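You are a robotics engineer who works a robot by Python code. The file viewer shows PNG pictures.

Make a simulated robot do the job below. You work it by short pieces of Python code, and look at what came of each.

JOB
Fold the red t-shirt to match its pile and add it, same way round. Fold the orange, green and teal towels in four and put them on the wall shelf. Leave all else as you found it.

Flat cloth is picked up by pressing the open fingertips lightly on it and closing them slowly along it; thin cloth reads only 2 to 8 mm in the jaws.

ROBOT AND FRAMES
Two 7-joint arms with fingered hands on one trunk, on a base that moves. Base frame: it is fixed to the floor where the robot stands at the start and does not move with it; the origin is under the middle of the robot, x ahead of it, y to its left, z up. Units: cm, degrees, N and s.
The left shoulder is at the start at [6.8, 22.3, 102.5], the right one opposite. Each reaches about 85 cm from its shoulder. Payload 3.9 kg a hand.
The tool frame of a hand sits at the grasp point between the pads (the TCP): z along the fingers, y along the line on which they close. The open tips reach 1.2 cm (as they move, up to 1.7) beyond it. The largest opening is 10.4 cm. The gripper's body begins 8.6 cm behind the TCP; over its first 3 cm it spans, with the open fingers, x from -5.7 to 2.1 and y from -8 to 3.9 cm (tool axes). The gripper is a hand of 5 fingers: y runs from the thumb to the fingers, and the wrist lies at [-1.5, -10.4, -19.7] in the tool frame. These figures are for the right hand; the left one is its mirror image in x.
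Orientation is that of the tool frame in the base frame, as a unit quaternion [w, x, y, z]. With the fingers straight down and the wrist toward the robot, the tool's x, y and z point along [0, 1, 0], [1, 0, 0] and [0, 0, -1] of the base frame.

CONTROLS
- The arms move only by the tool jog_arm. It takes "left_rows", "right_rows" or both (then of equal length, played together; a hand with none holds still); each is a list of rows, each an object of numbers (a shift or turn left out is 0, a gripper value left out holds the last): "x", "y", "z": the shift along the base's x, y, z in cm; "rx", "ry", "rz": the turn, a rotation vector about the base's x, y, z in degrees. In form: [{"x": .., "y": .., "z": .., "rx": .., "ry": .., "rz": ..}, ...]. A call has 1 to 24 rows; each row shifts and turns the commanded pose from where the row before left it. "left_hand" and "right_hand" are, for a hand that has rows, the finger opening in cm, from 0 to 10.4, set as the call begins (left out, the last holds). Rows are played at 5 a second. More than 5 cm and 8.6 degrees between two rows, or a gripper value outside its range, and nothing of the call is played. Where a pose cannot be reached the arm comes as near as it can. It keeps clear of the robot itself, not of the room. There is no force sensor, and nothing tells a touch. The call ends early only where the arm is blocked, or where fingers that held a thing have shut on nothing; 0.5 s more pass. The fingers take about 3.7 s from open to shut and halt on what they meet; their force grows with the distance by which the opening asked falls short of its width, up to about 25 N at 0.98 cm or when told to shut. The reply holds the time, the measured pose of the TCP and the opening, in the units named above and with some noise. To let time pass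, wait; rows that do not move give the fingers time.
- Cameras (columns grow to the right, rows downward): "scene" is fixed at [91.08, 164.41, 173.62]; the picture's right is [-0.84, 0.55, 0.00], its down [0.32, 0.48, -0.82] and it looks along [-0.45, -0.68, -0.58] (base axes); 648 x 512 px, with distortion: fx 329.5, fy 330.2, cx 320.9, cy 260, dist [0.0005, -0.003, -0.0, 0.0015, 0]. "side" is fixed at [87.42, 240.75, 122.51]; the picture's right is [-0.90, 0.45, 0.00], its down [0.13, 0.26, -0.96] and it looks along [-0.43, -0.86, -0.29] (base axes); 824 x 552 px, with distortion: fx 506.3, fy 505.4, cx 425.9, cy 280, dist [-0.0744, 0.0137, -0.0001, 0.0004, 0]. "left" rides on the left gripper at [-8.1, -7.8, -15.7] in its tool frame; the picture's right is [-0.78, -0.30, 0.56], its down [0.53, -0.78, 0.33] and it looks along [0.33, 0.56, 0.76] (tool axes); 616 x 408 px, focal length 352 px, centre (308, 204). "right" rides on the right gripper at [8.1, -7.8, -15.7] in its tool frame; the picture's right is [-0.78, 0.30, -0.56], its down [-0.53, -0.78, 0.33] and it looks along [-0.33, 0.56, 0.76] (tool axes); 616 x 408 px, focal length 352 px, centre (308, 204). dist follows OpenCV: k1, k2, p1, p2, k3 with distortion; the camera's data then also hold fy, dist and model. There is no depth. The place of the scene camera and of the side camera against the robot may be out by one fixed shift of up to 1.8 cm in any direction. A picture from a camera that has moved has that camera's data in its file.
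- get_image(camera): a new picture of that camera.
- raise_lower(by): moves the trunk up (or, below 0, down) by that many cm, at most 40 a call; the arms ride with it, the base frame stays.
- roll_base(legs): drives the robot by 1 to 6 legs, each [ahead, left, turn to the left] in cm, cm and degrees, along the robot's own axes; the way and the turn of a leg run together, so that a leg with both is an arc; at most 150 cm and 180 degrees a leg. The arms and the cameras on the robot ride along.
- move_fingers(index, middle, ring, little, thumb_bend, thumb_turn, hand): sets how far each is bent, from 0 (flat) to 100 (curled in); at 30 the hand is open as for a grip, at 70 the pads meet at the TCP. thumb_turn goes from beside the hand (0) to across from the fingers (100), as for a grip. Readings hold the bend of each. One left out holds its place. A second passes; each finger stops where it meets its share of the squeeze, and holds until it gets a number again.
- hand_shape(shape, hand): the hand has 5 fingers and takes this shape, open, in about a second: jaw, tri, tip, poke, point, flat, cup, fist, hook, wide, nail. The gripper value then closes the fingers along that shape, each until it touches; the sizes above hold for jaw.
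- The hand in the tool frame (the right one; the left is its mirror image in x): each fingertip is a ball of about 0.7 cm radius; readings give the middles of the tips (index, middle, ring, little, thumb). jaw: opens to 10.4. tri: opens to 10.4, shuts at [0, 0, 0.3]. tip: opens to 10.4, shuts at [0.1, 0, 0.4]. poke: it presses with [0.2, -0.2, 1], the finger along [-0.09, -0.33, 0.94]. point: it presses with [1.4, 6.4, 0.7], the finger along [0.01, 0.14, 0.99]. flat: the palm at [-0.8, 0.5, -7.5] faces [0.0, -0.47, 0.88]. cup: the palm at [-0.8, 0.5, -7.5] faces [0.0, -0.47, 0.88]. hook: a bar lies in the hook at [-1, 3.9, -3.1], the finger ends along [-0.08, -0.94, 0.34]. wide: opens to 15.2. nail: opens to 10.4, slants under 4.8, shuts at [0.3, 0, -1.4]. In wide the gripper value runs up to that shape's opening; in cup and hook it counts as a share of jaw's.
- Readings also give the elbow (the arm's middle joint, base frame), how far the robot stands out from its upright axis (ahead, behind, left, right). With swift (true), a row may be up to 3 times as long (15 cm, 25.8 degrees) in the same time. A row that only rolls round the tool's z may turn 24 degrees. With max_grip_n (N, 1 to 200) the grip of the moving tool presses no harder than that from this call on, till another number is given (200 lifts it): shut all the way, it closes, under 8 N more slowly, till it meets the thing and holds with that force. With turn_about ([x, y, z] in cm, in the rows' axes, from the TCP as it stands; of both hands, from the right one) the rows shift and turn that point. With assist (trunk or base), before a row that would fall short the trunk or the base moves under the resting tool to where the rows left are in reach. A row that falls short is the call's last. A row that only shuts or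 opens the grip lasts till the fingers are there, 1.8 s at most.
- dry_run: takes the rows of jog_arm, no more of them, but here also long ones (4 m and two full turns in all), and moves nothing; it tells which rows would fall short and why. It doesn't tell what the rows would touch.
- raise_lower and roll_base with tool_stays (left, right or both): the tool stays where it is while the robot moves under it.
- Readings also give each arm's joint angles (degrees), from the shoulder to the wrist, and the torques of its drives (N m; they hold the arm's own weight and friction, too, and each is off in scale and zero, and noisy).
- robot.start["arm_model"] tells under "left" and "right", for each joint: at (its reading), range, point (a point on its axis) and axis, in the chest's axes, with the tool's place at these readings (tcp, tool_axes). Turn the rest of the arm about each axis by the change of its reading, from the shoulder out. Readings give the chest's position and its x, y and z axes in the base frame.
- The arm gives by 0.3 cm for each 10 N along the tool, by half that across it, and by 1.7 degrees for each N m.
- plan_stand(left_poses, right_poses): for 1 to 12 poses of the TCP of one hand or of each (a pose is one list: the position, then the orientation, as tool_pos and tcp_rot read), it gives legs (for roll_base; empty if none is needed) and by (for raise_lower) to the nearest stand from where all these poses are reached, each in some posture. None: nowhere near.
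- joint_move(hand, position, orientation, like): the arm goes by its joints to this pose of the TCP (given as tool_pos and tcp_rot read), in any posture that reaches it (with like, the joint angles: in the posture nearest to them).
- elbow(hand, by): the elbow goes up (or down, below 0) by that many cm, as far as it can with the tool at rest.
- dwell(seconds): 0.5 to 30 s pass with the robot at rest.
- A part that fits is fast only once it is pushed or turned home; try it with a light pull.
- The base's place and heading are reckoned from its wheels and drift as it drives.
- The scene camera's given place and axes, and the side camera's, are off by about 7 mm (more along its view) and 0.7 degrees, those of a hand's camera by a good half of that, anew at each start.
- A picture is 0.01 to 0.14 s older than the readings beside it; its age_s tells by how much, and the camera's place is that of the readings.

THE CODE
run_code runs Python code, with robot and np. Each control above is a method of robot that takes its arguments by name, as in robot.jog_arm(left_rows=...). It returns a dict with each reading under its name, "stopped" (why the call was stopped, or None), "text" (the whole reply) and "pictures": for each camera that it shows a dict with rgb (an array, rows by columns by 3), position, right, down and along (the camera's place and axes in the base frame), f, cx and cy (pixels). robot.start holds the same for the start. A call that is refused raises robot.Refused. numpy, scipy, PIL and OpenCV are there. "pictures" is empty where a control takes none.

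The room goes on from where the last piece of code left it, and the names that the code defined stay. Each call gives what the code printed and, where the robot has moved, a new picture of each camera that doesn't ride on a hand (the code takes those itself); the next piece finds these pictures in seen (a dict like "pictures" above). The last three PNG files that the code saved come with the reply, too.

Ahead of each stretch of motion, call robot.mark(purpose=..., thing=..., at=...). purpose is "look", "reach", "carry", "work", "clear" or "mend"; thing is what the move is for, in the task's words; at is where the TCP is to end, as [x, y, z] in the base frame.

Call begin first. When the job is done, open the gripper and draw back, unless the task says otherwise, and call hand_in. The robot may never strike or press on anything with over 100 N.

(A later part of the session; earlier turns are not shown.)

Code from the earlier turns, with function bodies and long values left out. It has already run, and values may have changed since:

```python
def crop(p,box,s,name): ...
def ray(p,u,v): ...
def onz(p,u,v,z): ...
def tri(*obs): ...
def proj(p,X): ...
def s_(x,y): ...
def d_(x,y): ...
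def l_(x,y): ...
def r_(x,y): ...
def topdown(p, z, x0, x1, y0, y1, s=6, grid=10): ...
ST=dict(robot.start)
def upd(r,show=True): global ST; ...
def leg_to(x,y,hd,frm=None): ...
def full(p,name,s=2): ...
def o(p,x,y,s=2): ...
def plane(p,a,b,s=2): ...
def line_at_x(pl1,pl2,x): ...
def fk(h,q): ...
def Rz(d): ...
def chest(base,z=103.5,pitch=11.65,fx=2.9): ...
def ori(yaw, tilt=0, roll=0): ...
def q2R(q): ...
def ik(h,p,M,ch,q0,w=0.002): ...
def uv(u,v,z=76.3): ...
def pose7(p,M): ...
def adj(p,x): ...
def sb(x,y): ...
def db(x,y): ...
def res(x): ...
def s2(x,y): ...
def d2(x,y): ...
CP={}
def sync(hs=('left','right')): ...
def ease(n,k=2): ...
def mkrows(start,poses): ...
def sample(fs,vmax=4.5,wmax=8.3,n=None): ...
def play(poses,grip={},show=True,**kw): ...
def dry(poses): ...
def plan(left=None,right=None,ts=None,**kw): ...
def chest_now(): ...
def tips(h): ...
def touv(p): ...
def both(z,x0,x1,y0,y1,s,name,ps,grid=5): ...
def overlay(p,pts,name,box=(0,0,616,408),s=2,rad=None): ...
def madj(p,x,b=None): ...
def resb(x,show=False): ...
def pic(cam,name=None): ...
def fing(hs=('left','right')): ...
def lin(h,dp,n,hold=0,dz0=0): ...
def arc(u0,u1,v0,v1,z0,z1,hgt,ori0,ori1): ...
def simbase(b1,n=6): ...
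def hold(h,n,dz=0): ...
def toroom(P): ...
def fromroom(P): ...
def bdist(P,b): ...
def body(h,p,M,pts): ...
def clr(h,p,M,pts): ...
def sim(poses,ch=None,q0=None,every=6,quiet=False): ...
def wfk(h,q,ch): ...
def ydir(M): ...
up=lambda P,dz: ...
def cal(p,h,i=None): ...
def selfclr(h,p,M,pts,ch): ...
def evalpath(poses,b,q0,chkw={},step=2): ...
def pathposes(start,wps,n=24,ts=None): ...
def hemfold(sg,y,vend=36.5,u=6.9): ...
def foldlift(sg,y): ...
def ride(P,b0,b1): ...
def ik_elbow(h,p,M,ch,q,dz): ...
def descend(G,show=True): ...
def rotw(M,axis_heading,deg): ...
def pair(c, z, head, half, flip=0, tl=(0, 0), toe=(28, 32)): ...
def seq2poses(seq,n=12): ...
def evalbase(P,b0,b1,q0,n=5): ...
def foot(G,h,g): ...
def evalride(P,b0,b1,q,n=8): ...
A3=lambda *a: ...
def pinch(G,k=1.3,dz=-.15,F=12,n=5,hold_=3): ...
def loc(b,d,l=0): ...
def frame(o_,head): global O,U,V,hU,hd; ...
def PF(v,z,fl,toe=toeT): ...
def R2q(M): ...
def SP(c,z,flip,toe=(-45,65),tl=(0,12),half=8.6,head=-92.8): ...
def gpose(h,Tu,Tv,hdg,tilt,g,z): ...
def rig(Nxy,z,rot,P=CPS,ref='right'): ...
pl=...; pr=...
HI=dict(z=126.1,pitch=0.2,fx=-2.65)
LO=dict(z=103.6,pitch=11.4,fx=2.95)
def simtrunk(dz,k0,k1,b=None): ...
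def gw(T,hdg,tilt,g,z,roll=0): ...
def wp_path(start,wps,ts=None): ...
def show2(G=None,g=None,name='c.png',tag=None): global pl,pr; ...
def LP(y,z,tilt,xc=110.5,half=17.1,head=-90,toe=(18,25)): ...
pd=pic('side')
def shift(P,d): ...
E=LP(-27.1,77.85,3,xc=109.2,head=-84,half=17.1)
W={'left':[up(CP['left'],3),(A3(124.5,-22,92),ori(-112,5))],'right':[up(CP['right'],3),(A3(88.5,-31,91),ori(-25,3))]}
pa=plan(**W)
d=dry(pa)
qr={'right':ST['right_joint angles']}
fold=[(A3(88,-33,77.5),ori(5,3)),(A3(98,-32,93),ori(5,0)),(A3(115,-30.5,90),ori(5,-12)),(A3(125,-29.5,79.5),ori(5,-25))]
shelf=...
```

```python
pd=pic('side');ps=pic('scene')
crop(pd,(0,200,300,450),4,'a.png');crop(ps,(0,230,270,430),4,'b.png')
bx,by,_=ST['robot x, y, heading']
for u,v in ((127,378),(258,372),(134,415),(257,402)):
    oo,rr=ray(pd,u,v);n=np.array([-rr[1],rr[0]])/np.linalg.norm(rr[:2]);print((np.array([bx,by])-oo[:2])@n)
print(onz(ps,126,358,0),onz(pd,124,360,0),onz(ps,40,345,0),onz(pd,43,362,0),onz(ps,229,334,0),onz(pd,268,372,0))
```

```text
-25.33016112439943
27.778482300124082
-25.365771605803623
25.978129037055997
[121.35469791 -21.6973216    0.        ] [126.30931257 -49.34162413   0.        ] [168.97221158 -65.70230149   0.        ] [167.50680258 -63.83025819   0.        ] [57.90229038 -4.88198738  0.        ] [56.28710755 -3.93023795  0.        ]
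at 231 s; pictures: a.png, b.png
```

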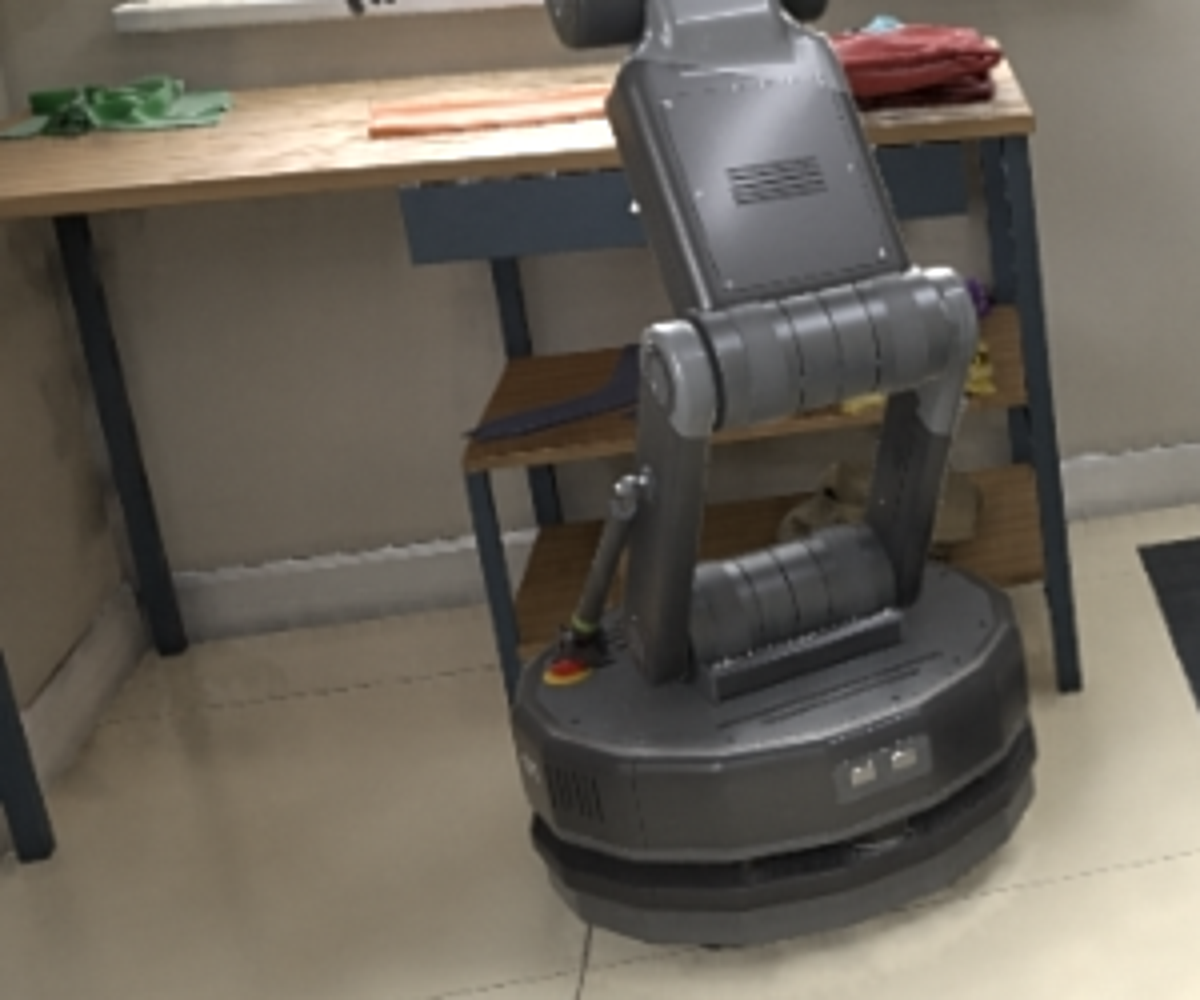

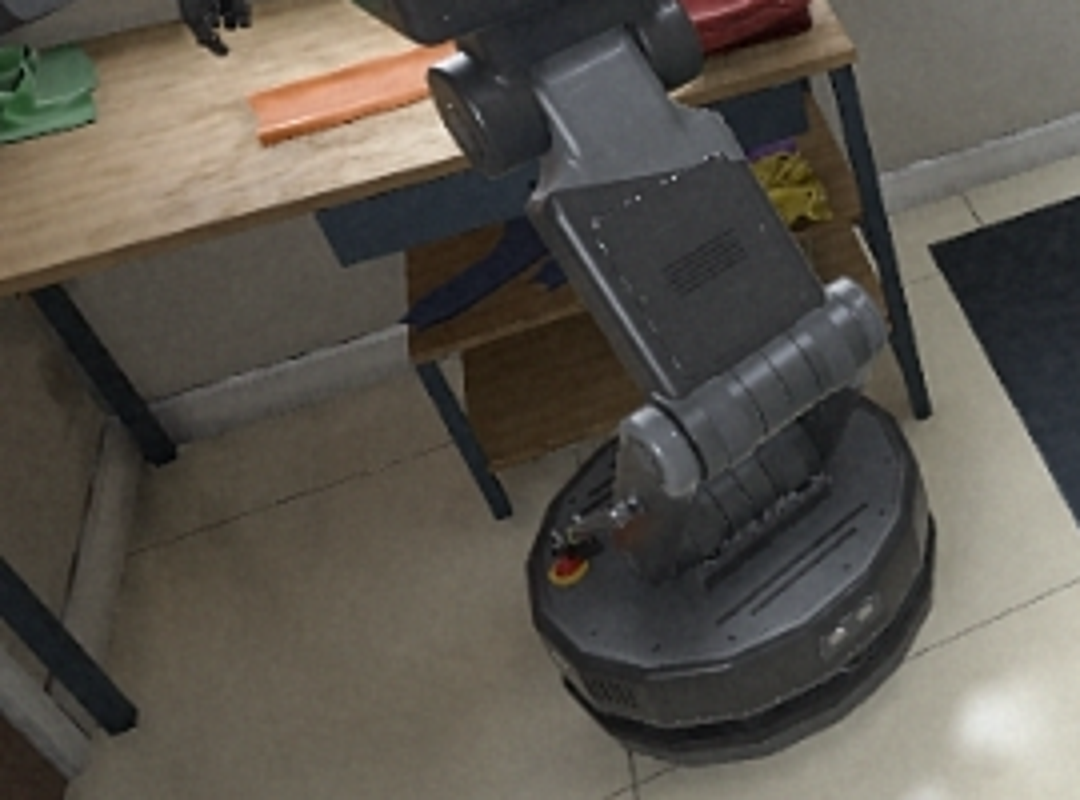

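```python
def chz(dz):  # dz: trunk height over the starting one
    t=dz/22;return {k:LO[k]+(HI[k]-LO[k])*t for k in HI}
def ev(h,poses,b,q0,kw):
    ch=chest(b,**kw);q=np.array(q0,float);mn={};emax=0;Q=[]
    for p,M in poses:
        q,e,pts=ik(h,p,M,ch,q,0.01);emax=max(emax,e);c=clr(h,p,M,pts);c['self']=selfclr(h,p,M,pts,ch);Q.append(q)
        for k,d in c.items(): mn[k]=min(mn.get(k,99),d)
    Q=np.array(Q)
    return f"err {emax:.1f} step {np.abs(np.diff(Q,axis=0)).max():.0f} q4 {Q[:,3].min():.0f}..{Q[:,3].max():.0f} q6 {Q[:,5].min():.0f}..{Q[:,5].max():.0f} q0 {Q[0].round(0)} qe {Q[-1].round(0)} "+str({k:round(v,1) for k,v in mn.items() if v<5 and k!='table'})
fold=[(A3(91,-31,77.5),ori(0,5)),(A3(98,-30.5,92),ori(2,0)),(A3(115,-29,90),ori(4,-15)),(A3(125,-28,79.5),ori(5,-30))]
FP=pathposes(fold[0],fold[1:],16)
for dz in (22,11,0):
  for b in [(92,19.5,-55),(100,17,-65),(100,17,-45),(108,16,-65),(108,16,-45)]:
    print(dz,b,ev('right',FP,b,[105,45,-120,105,50,-30,40],chz(dz)))
```

```text
22 (92, 19.5, -55) err 2.9 step 33 q4 7..103 q6 12..58 q0 [  85.   54. -145.   87.   36.   16.   37.] qe [  70.  -17. -138.    7.  -46.   57.  142.] {'pile': 1.5}
22 (100, 17, -65) err 0.1 step 25 q4 21..104 q6 -64..-31 q0 [ 43.  62. -80.  86. 119. -31. -75.] qe [ 66. -14. -93.  21.  82. -63. -33.] {'pile': 1.5}
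22 (100, 17, -45) err 0.5 step 50 q4 63..118 q6 14..84 q0 [  81.   81. -145.   97.   31.   18.   27.] qe [  47.   17.  -55.   63. -133.   80.  164.] {'pile': 1.5}
22 (108, 16, -65) err 0.1 step 12 q4 60..108 q6 -66..-34 q0 [ 37.  71. -79.  86. 133. -34. -92.] qe [ 65.   9. -93.  60.  73. -65. -16.] {'pile': 1.5}
22 (108, 16, -45) err 0.1 step 28 q4 83..122 q6 22..85 q0 [  78.   90. -145.   94.   19.   26.   31.] qe [  37.   29.  -49.   83. -134.   84.  167.] {'pile': 1.5}
11 (92, 19.5, -55) err 0.1 step 16 q4 38..115 q6 -68..-24 q0 [  82.   78. -109.  108.  109.  -24.  -46.] qe [  88.   -4. -106.   38.  100.  -68.  -19.] {'pile': 1.5}
11 (100, 17, -65) err 0.1 step 11 q4 59..116 q6 -66..-31 q0 [  78.   76. -104.  107.  116.  -31.  -60.] qe [  90.   -0. -106.   59.   95.  -66.  -11.] {'pile': 1.5}
11 (100, 17, -45) err 0.1 step 10 q4 85..129 q6 -59..-40 q0 [ 118.  117. -139.  116.  105.  -40.  -60.] qe [  98.   28. -117.   85.   94.  -58.    6.] {'pile': 1.5}
11 (108, 16, -65) err 0.1 step 11 q4 82..120 q6 -61..-35 q0 [  90.   87. -118.  106.  130.  -35.  -79.] qe [  95.   14. -112.   82.   93.  -61.   -2.] {'pile': 1.5}
11 (108, 16, -45) err 0.1 step 10 q4 102..132 q6 -67..-55 q0 [ 118.  131. -131.  112.  109.  -55.  -74.] qe [  96.   42. -113.  102.   83.  -61.   12.] {'pile': 1.5}
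0 (92, 19.5, -55) err 0.1 step 9 q4 58..123 q6 -72..-41 q0 [ 111.   89. -113.  122.  105.  -41.  -34.] qe [ 110.    3. -109.   58.  108.  -72.   -9.] {'pile': 1.5}
0 (100, 17, -65) err 0.1 step 8 q4 73..122 q6 -69..-45 q0 [ 110.   87. -112.  121.  113.  -45.  -46.] qe [ 113.    3. -110.   73.  108.  -69.   -5.] {'pile': 1.5}
0 (100, 17, -45) err 0.1 step 9 q4 96..131 q6 -77..-59 q0 [ 117.  126. -111.  128.  109.  -59.  -50.] qe [107.  35. -99.  96.  93. -77.  11.] {'pile': 1.5}
0 (108, 16, -65) err 0.1 step 9 q4 93..122 q6 -72..-57 q0 [ 120.  101. -119.  119.  117.  -57.  -59.] qe [ 117.   16. -113.   93.  105.  -65.    2.] {'pile': 1.5}
0 (108, 16, -45) err 0.1 step 9 q4 113..133 q6 -84..-73 q0 [ 120.  138. -107.  122.  113.  -73.  -64.] qe [101.  49. -91. 113.  88. -82.  14.] {'pile': 1.5}
at 231 s; pictures: none, as the robot has not moved
```

```python
print(robot.start['left_tool_pos'],robot.start['left_tcp_rot'],robot.start['left_joint angles'],robot.start['left_elbow'])
bA=ST['robot x, y, heading']
for fl in (15,22,30):
    fold=[(A3(91,-31,77.5),ori(0,5)),(A3(98,-30.5,92),ori(2,0)),(A3(115,-29,90),ori(4,-fl/2)),(A3(125,-28,79.5),ori(5,-fl)),(A3(130,-27.5,78.6),ori(5,-5))]
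    for dz in (4,0): print(fl,dz,ev('right',pathposes(fold[0],fold[1:],16),bA,[105,45,-120,105,50,-30,40],chz(dz)))
shelf=[(A3(135,-45,132),ori(-10,30)),(A3(164,-53,130),ori(-8,42)),(A3(157,-53,119),ori(-5,30)),(A3(146,-52.5,112),ori(-3,5))]
for b in [(118,14,-25),(122,14,-30),(122,14,-40),(126,14,-45)]:
    print(b,ev('right',pathposes(shelf[0],shelf[1:],14),b,[110,45,-110,105,90,-50,10],HI))
```

```text
[43.54, -2.31, 93.43] [-0.001, 0.707, 0.707, -0.001] [119.7, 15.8, -86.5, 116.7, 72.9, -96.5, 99.5] [37.2, 29.3, 112.6]
15 4 err 0.1 step 11 q4 35..108 q6 -60..-39 q0 [ 91.  61. -98. 106. 106. -39. -37.] qe [ 93. -16. -97.  35. 106. -53. -29.] {'pile': 1.5}
15 0 err 0.1 step 9 q4 43..111 q6 -62..-43 q0 [ 98.  63. -98. 111. 107. -43. -33.] qe [101. -13. -98.  43. 107. -54. -23.] {'pile': 1.5}
22 4 err 0.1 step 15 q4 30..108 q6 -67..-39 q0 [ 91.  61. -98. 106. 106. -39. -37.] qe [ 93. -16. -97.  35. 106. -53. -29.] {'pile': 1.5}
22 0 err 0.1 step 12 q4 38..111 q6 -69..-43 q0 [ 98.  63. -98. 111. 107. -43. -33.] qe [101. -13. -98.  43. 107. -54. -23.] {'pile': 1.5}
30 4 err 1.7 step 20 q4 27..108 q6 -76..-39 q0 [ 91.  61. -98. 106. 106. -39. -37.] qe [ 90. -16. -87.  35.  94. -57. -29.] {'pile': 1.5}
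30 0 err 1.1 step 19 q4 30..111 q6 -78..-43 q0 [ 98.  63. -98. 111. 107. -43. -33.] qe [ 96. -13. -87.  43.  95. -59. -22.] {'pile': 1.5}
(118, 14, -25) err 0.0 step 11 q4 58..106 q6 -63..-30 q0 [129.  98. -89. 106. 102. -63.  -4.] qe [101.  73. -96.  74. 108. -56. -25.] {'shelf': 4.7}
(122, 14, -30) err 0.0 step 11 q4 60..105 q6 -62..-30 q0 [129.  96. -90. 105. 106. -62.  -8.] qe [102.  71. -97.  75. 111. -56. -28.] {'shelf': 4.7}
(122, 14, -40) err 0.0 step 12 q4 44..99 q6 -56..-35 q0 [124.  83. -94.  99. 112. -52. -12.] qe [ 99.  53. -96.  64. 116. -56. -33.] {'shelf': 4.7}
(126, 14, -45) err 0.0 step 12 q4 46..98 q6 -57..-36 q0 [122.  81. -93.  98. 118. -53. -18.] qe [ 99.  51. -97.  63. 118. -57. -36.] {'shelf': 4.7}
at 231 s; pictures: none, as the robot has not moved
```

```python
simtrunk(0,HI,LO)
r=robot.raise_lower(by=-22,tool_stays='both');upd(r);sync();print(r['chest position'])
```

```text
left 0.0 [ 91.  57. -62. 116.  82. -70.  17.] [147.  12. 100.] {'shelf': 5.4}
right 0.0 [ 151.   63. -135.  121.  105.  -41.    5.] [ 50. -15. 114.] {}
t 235.3 stopped None base [91.81, 19.85, -70.0] trunk [-15.5, 23.6]
  left [124.48, -21.87, 92.11] [0.043, 0.981, -0.191, -0.007] gap 3.98 elbow [146.6, 12.3, 100.4] q [91.8, 57.2, -61.9, 116.6, 82.2, -69.9, 16.8]
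  right [88.46, -30.93, 91.14] [0.022, 0.844, 0.536, 0.012] gap 4.04 elbow [50.5, -14.3, 115.2] q [154.6, 61.7, -138.1, 121.7, 106.3, -39.9, 5.1]
[92.8, 17.08, 103.42]
at 235 s; pictures: scene, side
```

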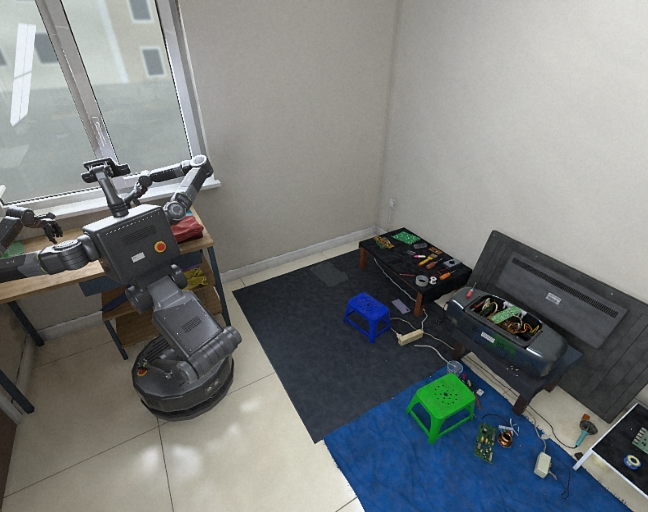

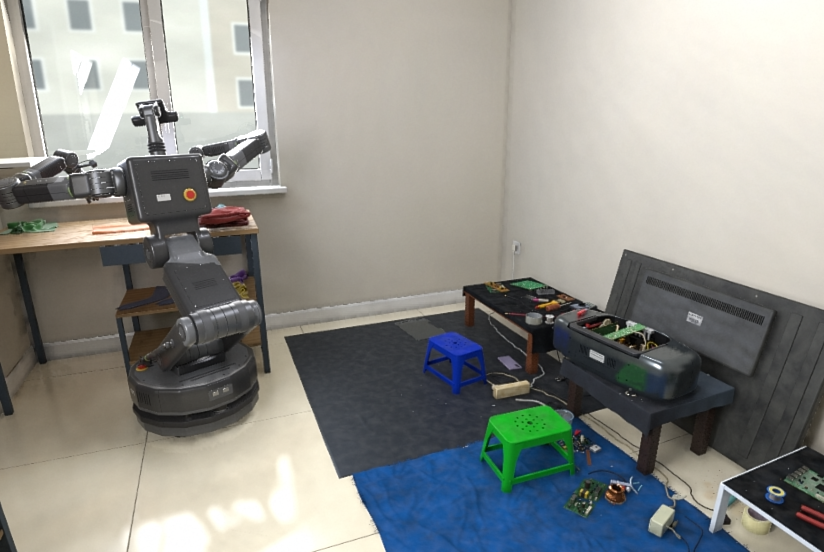

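```python
GR=gw((87.6,-30.3),4,4,5.0,77.3)
PK=(A3(127,-9,97),ori(-112,0))
pa=plan(left=[PK],right=[up(GR,5)])
d=dry(pa);sim(pa,every=3)
if 'every row' in d['text']:
    robot.mark(purpose='reach',thing='orange towel',at=GR[0].tolist())
    play(pa,grip={'right':5.0})
    show2({'right':GR},{'right':5.0},tag='o16')
    both(76.7,80,105,-43,-20,30,'a.png',[pr])
```

```text
6 rows: every row is in reach
left fingertips at the last pose, as now bent (base frame): [[125.5, -11.3, 96.6], [127.1, -12.0, 96.6], [128.7, -12.6, 97.0], [130.0, -13.4, 98.2], [128.1, -6.5, 96.7]]
right fingertips at the last pose, as now bent (base frame): [[93.5, -29.3, 82.0], [93.6, -31.0, 82.0], [93.7, -32.6, 82.4], [94.0, -34.2, 83.6], [88.1, -30.3, 81.7]]
  l 0 [125. -21.  92.] q [ 92.  58. -61. 118.  83. -71.  17.] err 0.0 elb [147.  13. 100.] wr [130. -10. 111.]
  l 3 [126. -12.  96.] q [ 97.  70. -56. 127.  96. -78.  17.] err 0.0 elb [148.  20. 102.] wr [132.  -3. 115.]
  l 5 [127.  -9.  97.] q [ 98.  75. -54. 129. 101. -80.  16.] err 0.0 elb [148.  22. 103.] wr [132.   0. 117.]
left maxerr 0.0 clear {'shelf': (5.9, 0)}
  r 0 [ 89. -31.  91.] q [ 153.   62. -137.  121.  108.  -40.    1.] err 0.0 elb [ 51. -15. 115.] wr [ 78. -28. 110.]
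  r 3 [ 90. -30.  84.] q [ 135.   61. -129.  115.  122.  -38.  -32.] err 0.0 elb [ 52. -18. 111.] wr [ 78. -31. 103.]
  r 5 [ 91. -30.  82.] q [ 128.   60. -126.  112.  126.  -39.  -44.] err 0.0 elb [ 53. -19. 110.] wr [ 79. -32. 101.]
right maxerr 0.0 clear {'pile': (5.6, 5)}
t 237.2 stopped None base [91.8, 19.85, -70.0] trunk [-15.5, 23.6]
  left [127.05, -9.05, 96.91] [0.0, 0.982, -0.189, 0.0] gap 3.98 elbow [147.8, 22.4, 103.2] q [97.0, 75.0, -53.4, 129.7, 100.7, -79.6, 15.7]
  right [90.83, -30.09, 82.2] [0.022, 0.682, 0.73, 0.025] gap 4.98 elbow [52.7, -19.2, 108.2] q [122.5, 60.9, -119.3, 111.6, 121.6, -41.7, -40.5]
at 237 s; pictures: scene, side, c.png, a.png
```

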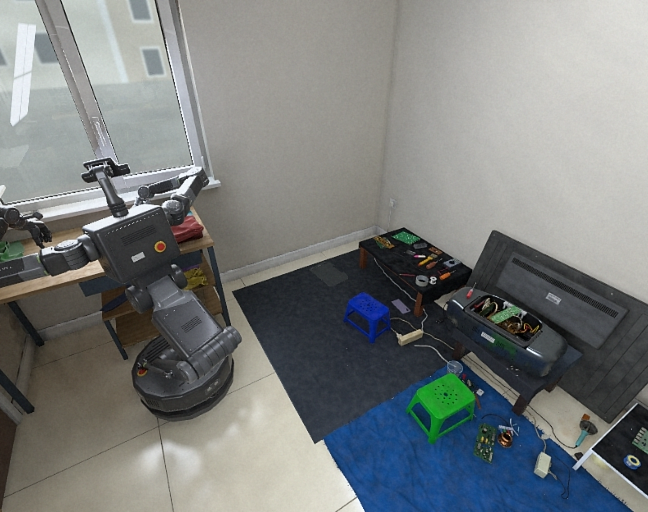

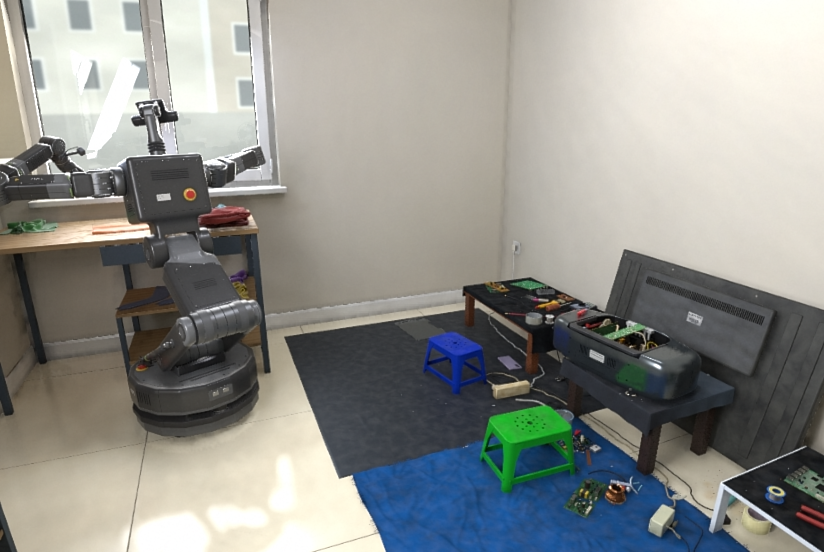

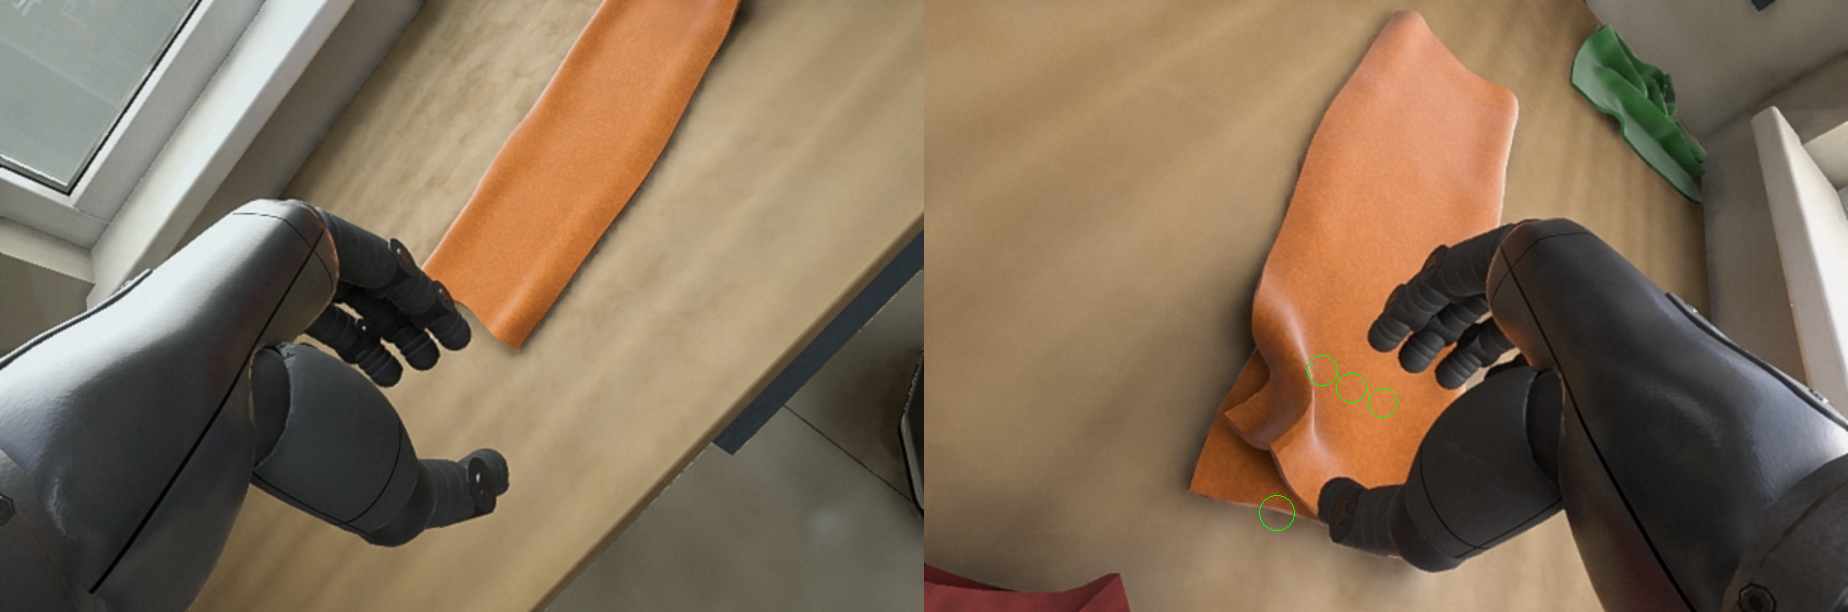

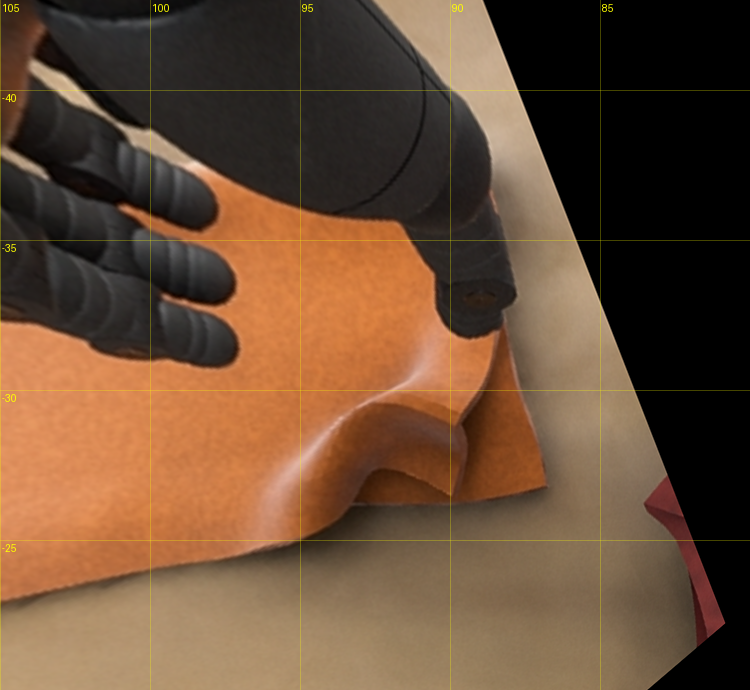

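```python
GR=gw((88.05,-30.8),4,4,5.0,77.3)
descend({'right':GR},show=False);fing(('right',))
show2(name='a.png')
pinch({'right':GR},k=1.8,dz=-.1,F=14,n=9,hold_=3)
show2(name='b.png')
play(plan(right=[(CP['right'][0]+A3(1.5,0,8),ori(4,2))],n=5))
show2(tag='o17')
```

```text
right cmd [ 91.24 -30.58  77.3 ] meas [91.27, -30.58, 77.49] gap 5.02 [[0.59, 3.22, 0.42], [-1.13, 3.2, 0.36], [-2.75, 3.23, 0.05], [-4.33, 3.5, -1.14], [0.04, -3.3, 0.36]] [51.0, 51.0, 51.0, 51.0, 50.0, 100.0] [9.06, -2.09, 5.32, -0.41, -0.06, 0.43, -0.04]
right cmd [ 93.04 -30.45  77.2 ] meas [93.18, -30.53, 77.56] gap 0.08 [[0.78, 0.51, 0.43], [-1.22, 0.77, 0.4], [-2.77, 0.09, 0.11], [-4.14, 0.12, -1.18], [0.01, -1.54, 0.34]] [68.0, 70.0, 71.0, 72.0, 65.0, 100.0] [8.5, -0.89, 4.18, -0.54, -0.16, -0.32, -0.09]
t 243.3 stopped None base [91.81, 19.85, -70.0] trunk [-15.5, 23.6]
  left [127.07, -9.06, 96.88] [-0.001, 0.982, -0.189, 0.0] gap 3.98 elbow [147.8, 22.4, 103.2] q [97.1, 75.0, -53.4, 129.7, 100.7, -79.6, 15.8]
  right [94.57, -30.5, 85.19] [0.012, 0.681, 0.732, 0.014] gap 0.0 elbow [56.1, -21.0, 110.7] q [126.0, 53.2, -118.4, 108.7, 122.9, -43.1, -34.8]
at 243 s; pictures: scene, side, a.png, b.png, c.png
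```

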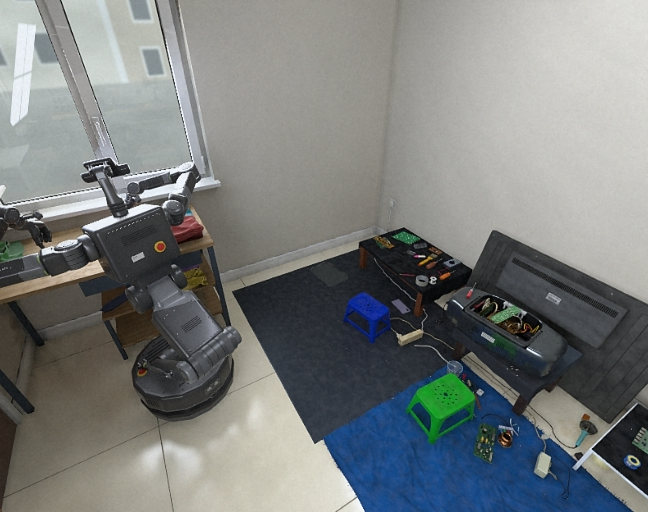

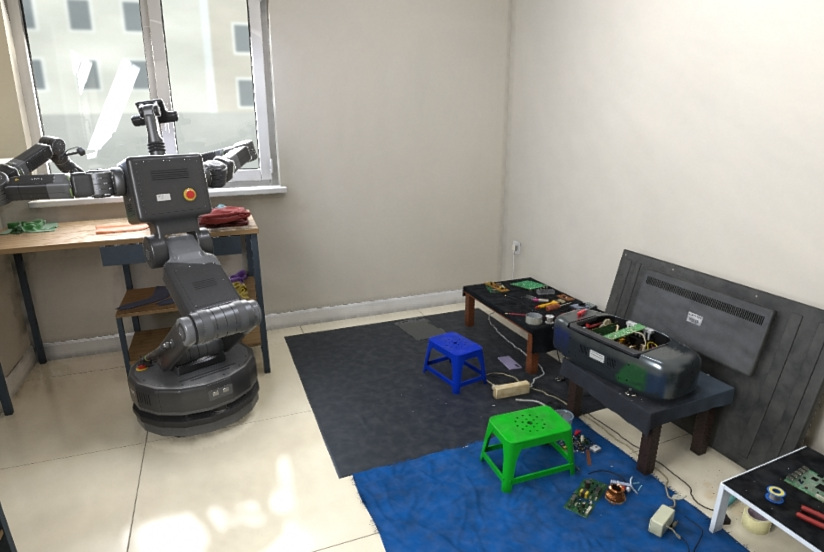

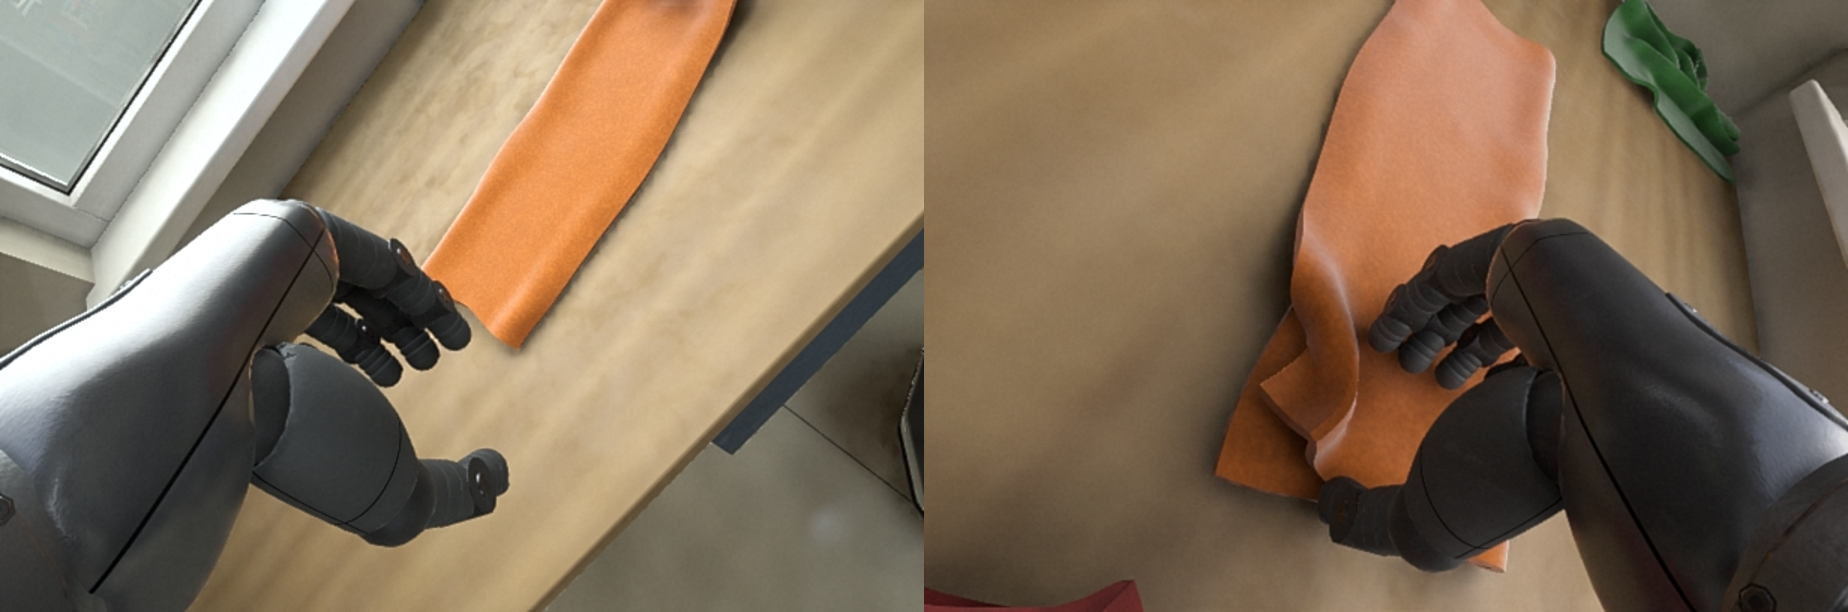

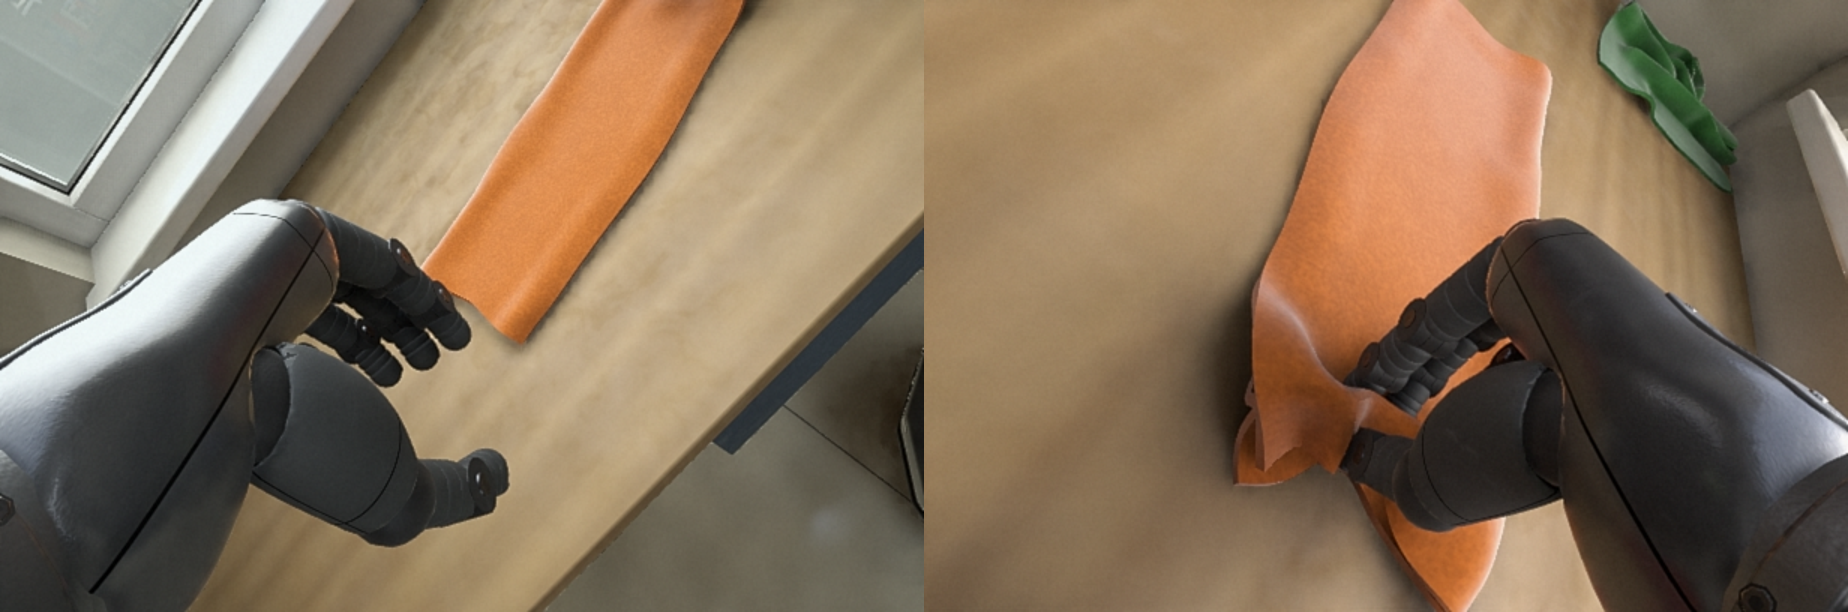

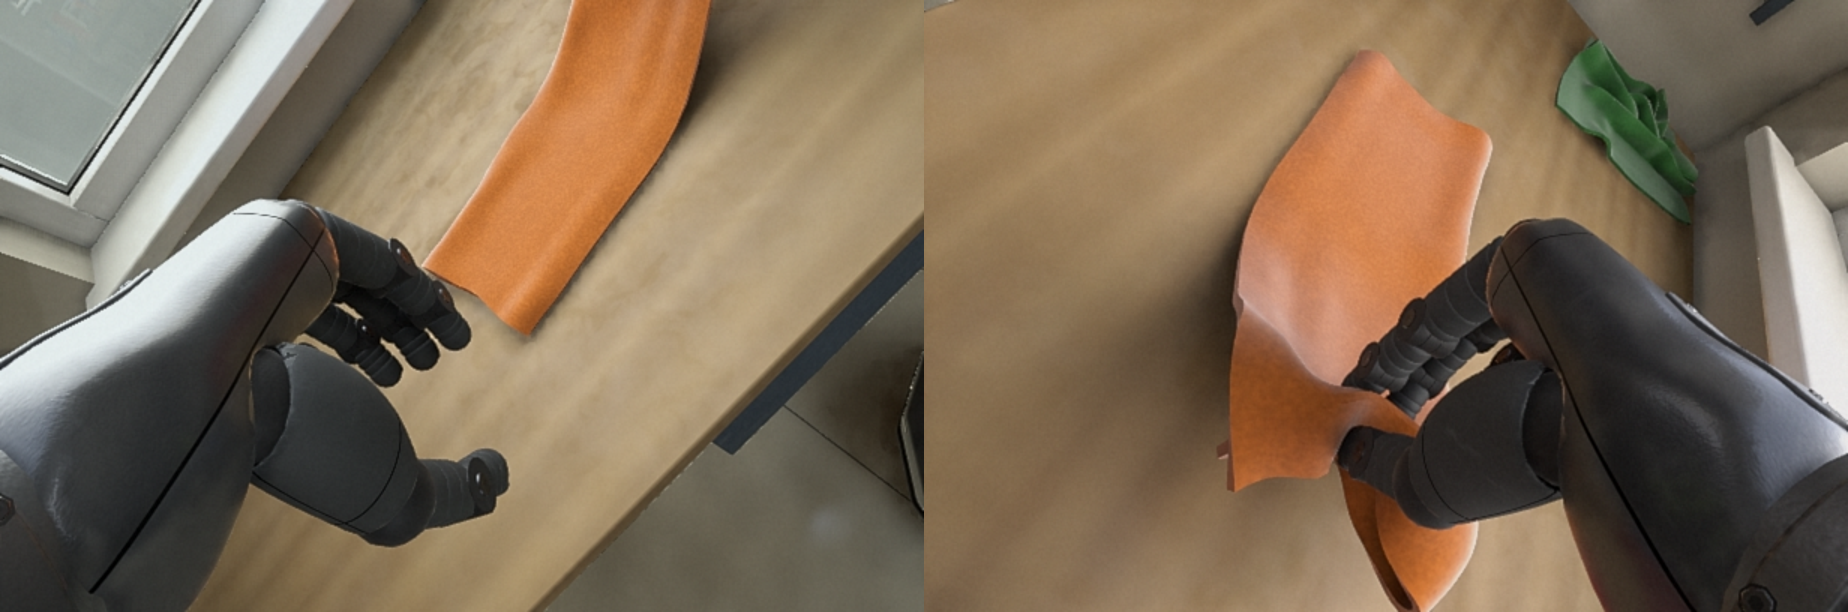

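```python
print(onz(*o(pl,528,335,1.5),76.9),onz(*o(pl,423,268,1.5),77.2))
W=[(A3(101,-29.8,90.5),ori(4,-3)),(A3(110,-28.8,90.5),ori(5,-10)),(A3(117.5,-28,86),ori(5,-17)),(A3(121,-27.6,82),ori(5,-22))]
pa=plan(right=W,vmax=3);d=dry(pa);sim(pa,quiet=True)
if 'every row' in d['text']:
    robot.mark(purpose='work',thing='orange towel',at=W[-1][0].tolist())
    play(pa)
    show2(tag='o18');both(76.9,98,133,-42,-14,22,'a.png',[pl,pr])
```

```text
[125.38164001 -21.06229424  76.9       ] [127.06529337 -34.77560401  77.2       ]
14 rows: every row is in reach
right fingertips at the last pose, as now bent (base frame): [[121.3, -26.9, 81.3], [121.6, -28.7, 81.3], [121.3, -30.4, 81.8], [122.0, -31.8, 83.0], [119.6, -27.8, 82.2]]
right maxerr 0.0 clear {'table': (7.1, 13)}
t 246.7 stopped None base [91.8, 19.85, -70.0] trunk [-15.5, 23.6]
  left [127.15, -9.05, 96.89] [0.0, 0.982, -0.189, 0.0] gap 3.98 elbow [147.9, 22.3, 103.2] q [97.3, 74.8, -53.3, 129.8, 100.6, -79.8, 16.1]
  right [121.09, -27.63, 81.91] [-0.13, 0.662, 0.725, -0.142] gap 0.0 elbow [89.8, -21.6, 109.1] q [113.9, -7.6, -110.3, 55.6, 117.4, -65.2, -17.6]
at 247 s; pictures: scene, side, c.png, a.png
```

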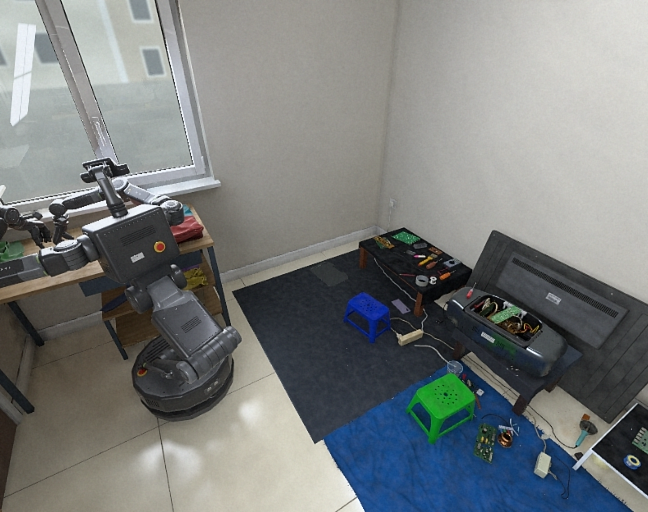

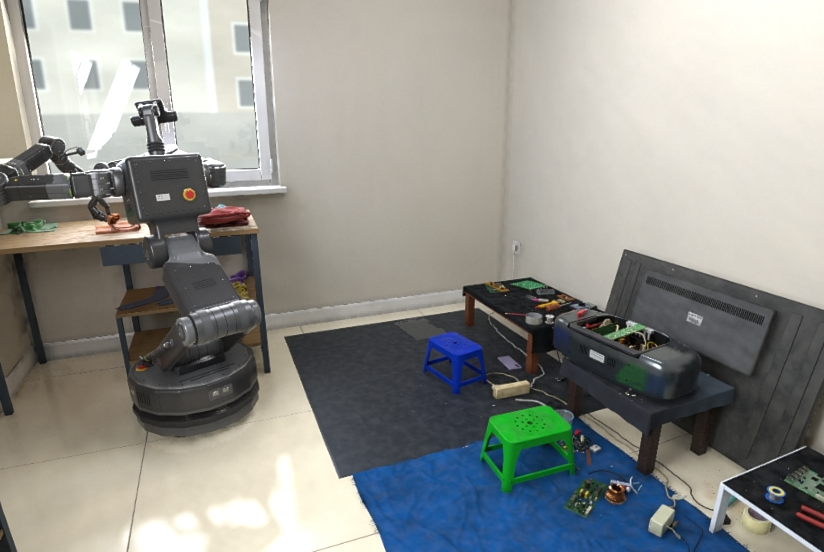

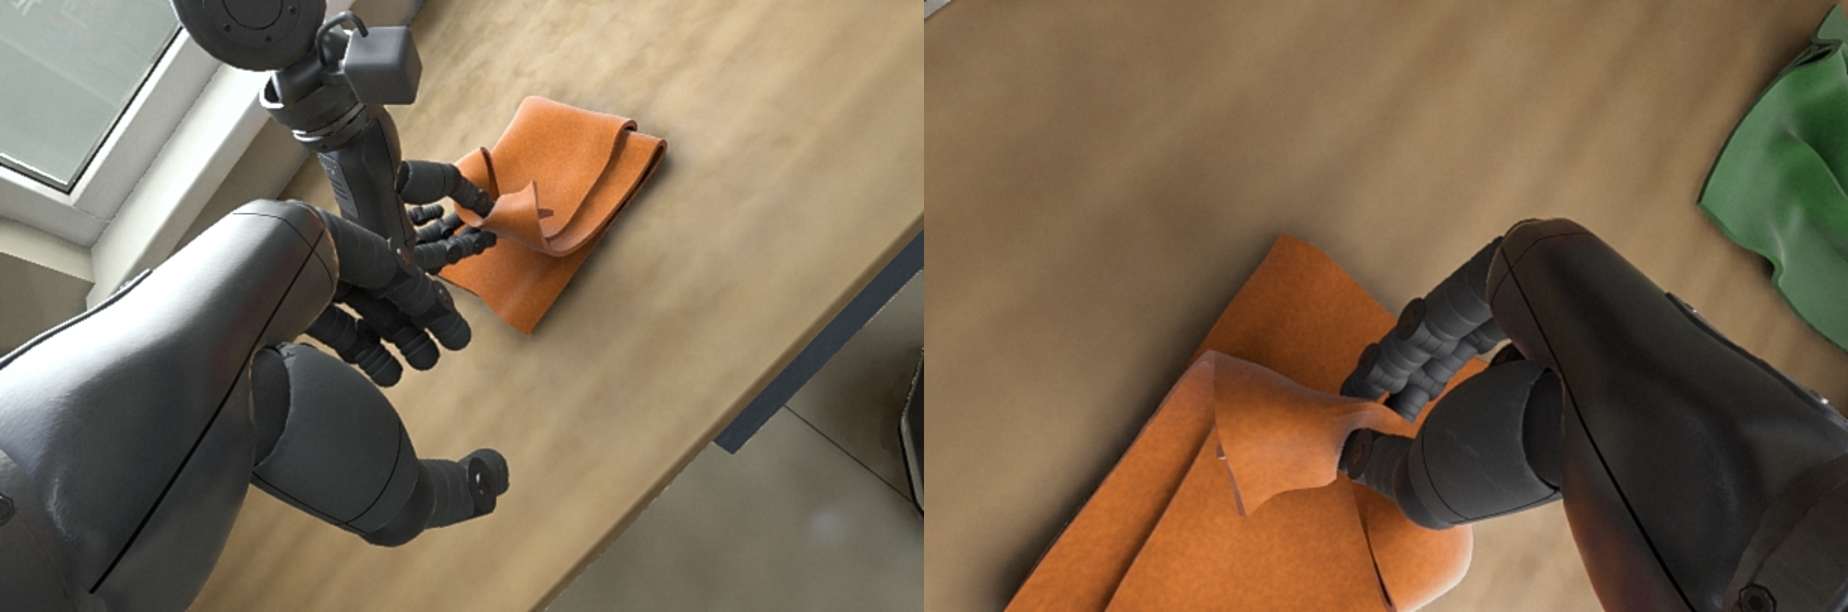

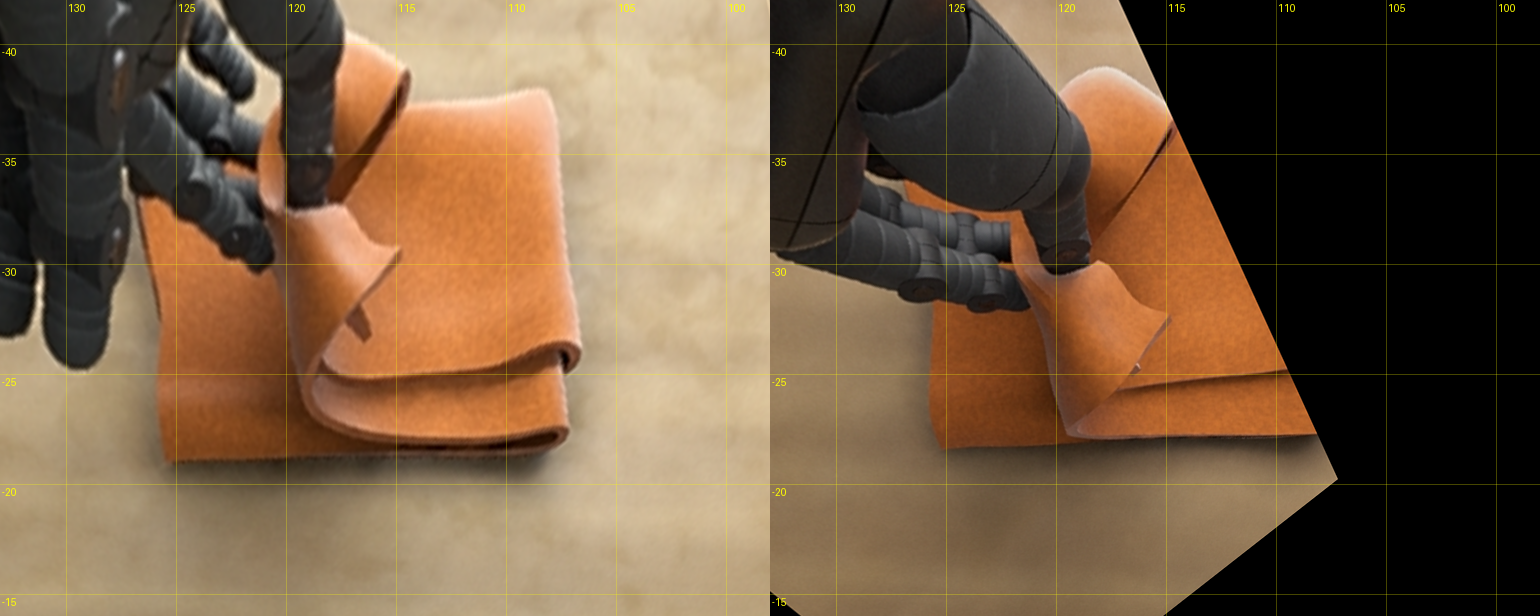

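```python
play(plan(right=[(A3(121.6,-27.4,79.6),ori(5,-22))],n=3),show=False)
robot.mark(purpose='work',thing='orange towel',at=[128.5,-26.8,79.2])
pa={'right':pathposes(CP['right'],[(A3(122.6,-27.3,79.7),ori(5,-18))],6)[1:]}
pa['right']+=pathposes(pa['right'][-1],[(A3(125,-27.1,79.3),ori(5,-10)),(A3(127.5,-26.9,78.9),ori(5,-3)),(A3(129,-26.8,79.2),ori(5,0)),(A3(128.5,-26.8,82),ori(5,0)),(A3(122,-27.3,86.5),ori(5,4))],15,ts=[.22,.44,.6,.76,1])[1:]
d=dry(pa);sim(pa,quiet=True)
if 'every row' in d['text']:
    play(pa,grip={'right':3.4})
    show2(tag='o19');both(77.3,98,133,-42,-14,22,'a.png',[pl,pr])
```

```text
19 rows: every row is in reach
right fingertips at the last pose, as now bent (base frame): [[122.5, -26.6, 86.0], [122.6, -28.4, 86.2], [122.3, -30.1, 86.4], [122.5, -31.5, 87.7], [120.6, -27.4, 85.9]]
right maxerr 0.0 clear {'table': (4.8, 0)}
t 252.6 stopped None base [91.8, 19.85, -70.0] trunk [-15.5, 23.6]
  left [127.14, -9.04, 96.9] [0.0, 0.982, -0.189, 0.0] gap 3.98 elbow [147.8, 22.4, 103.3] q [97.1, 75.0, -53.4, 129.7, 100.6, -79.6, 15.9]
  right [122.03, -27.3, 86.47] [0.024, 0.675, 0.737, 0.025] gap 3.58 elbow [80.3, -26.1, 103.0] q [101.3, 10.9, -84.8, 78.0, 95.2, -54.5, -10.0]
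at 253 s; pictures: scene, side, c.png, a.png
```

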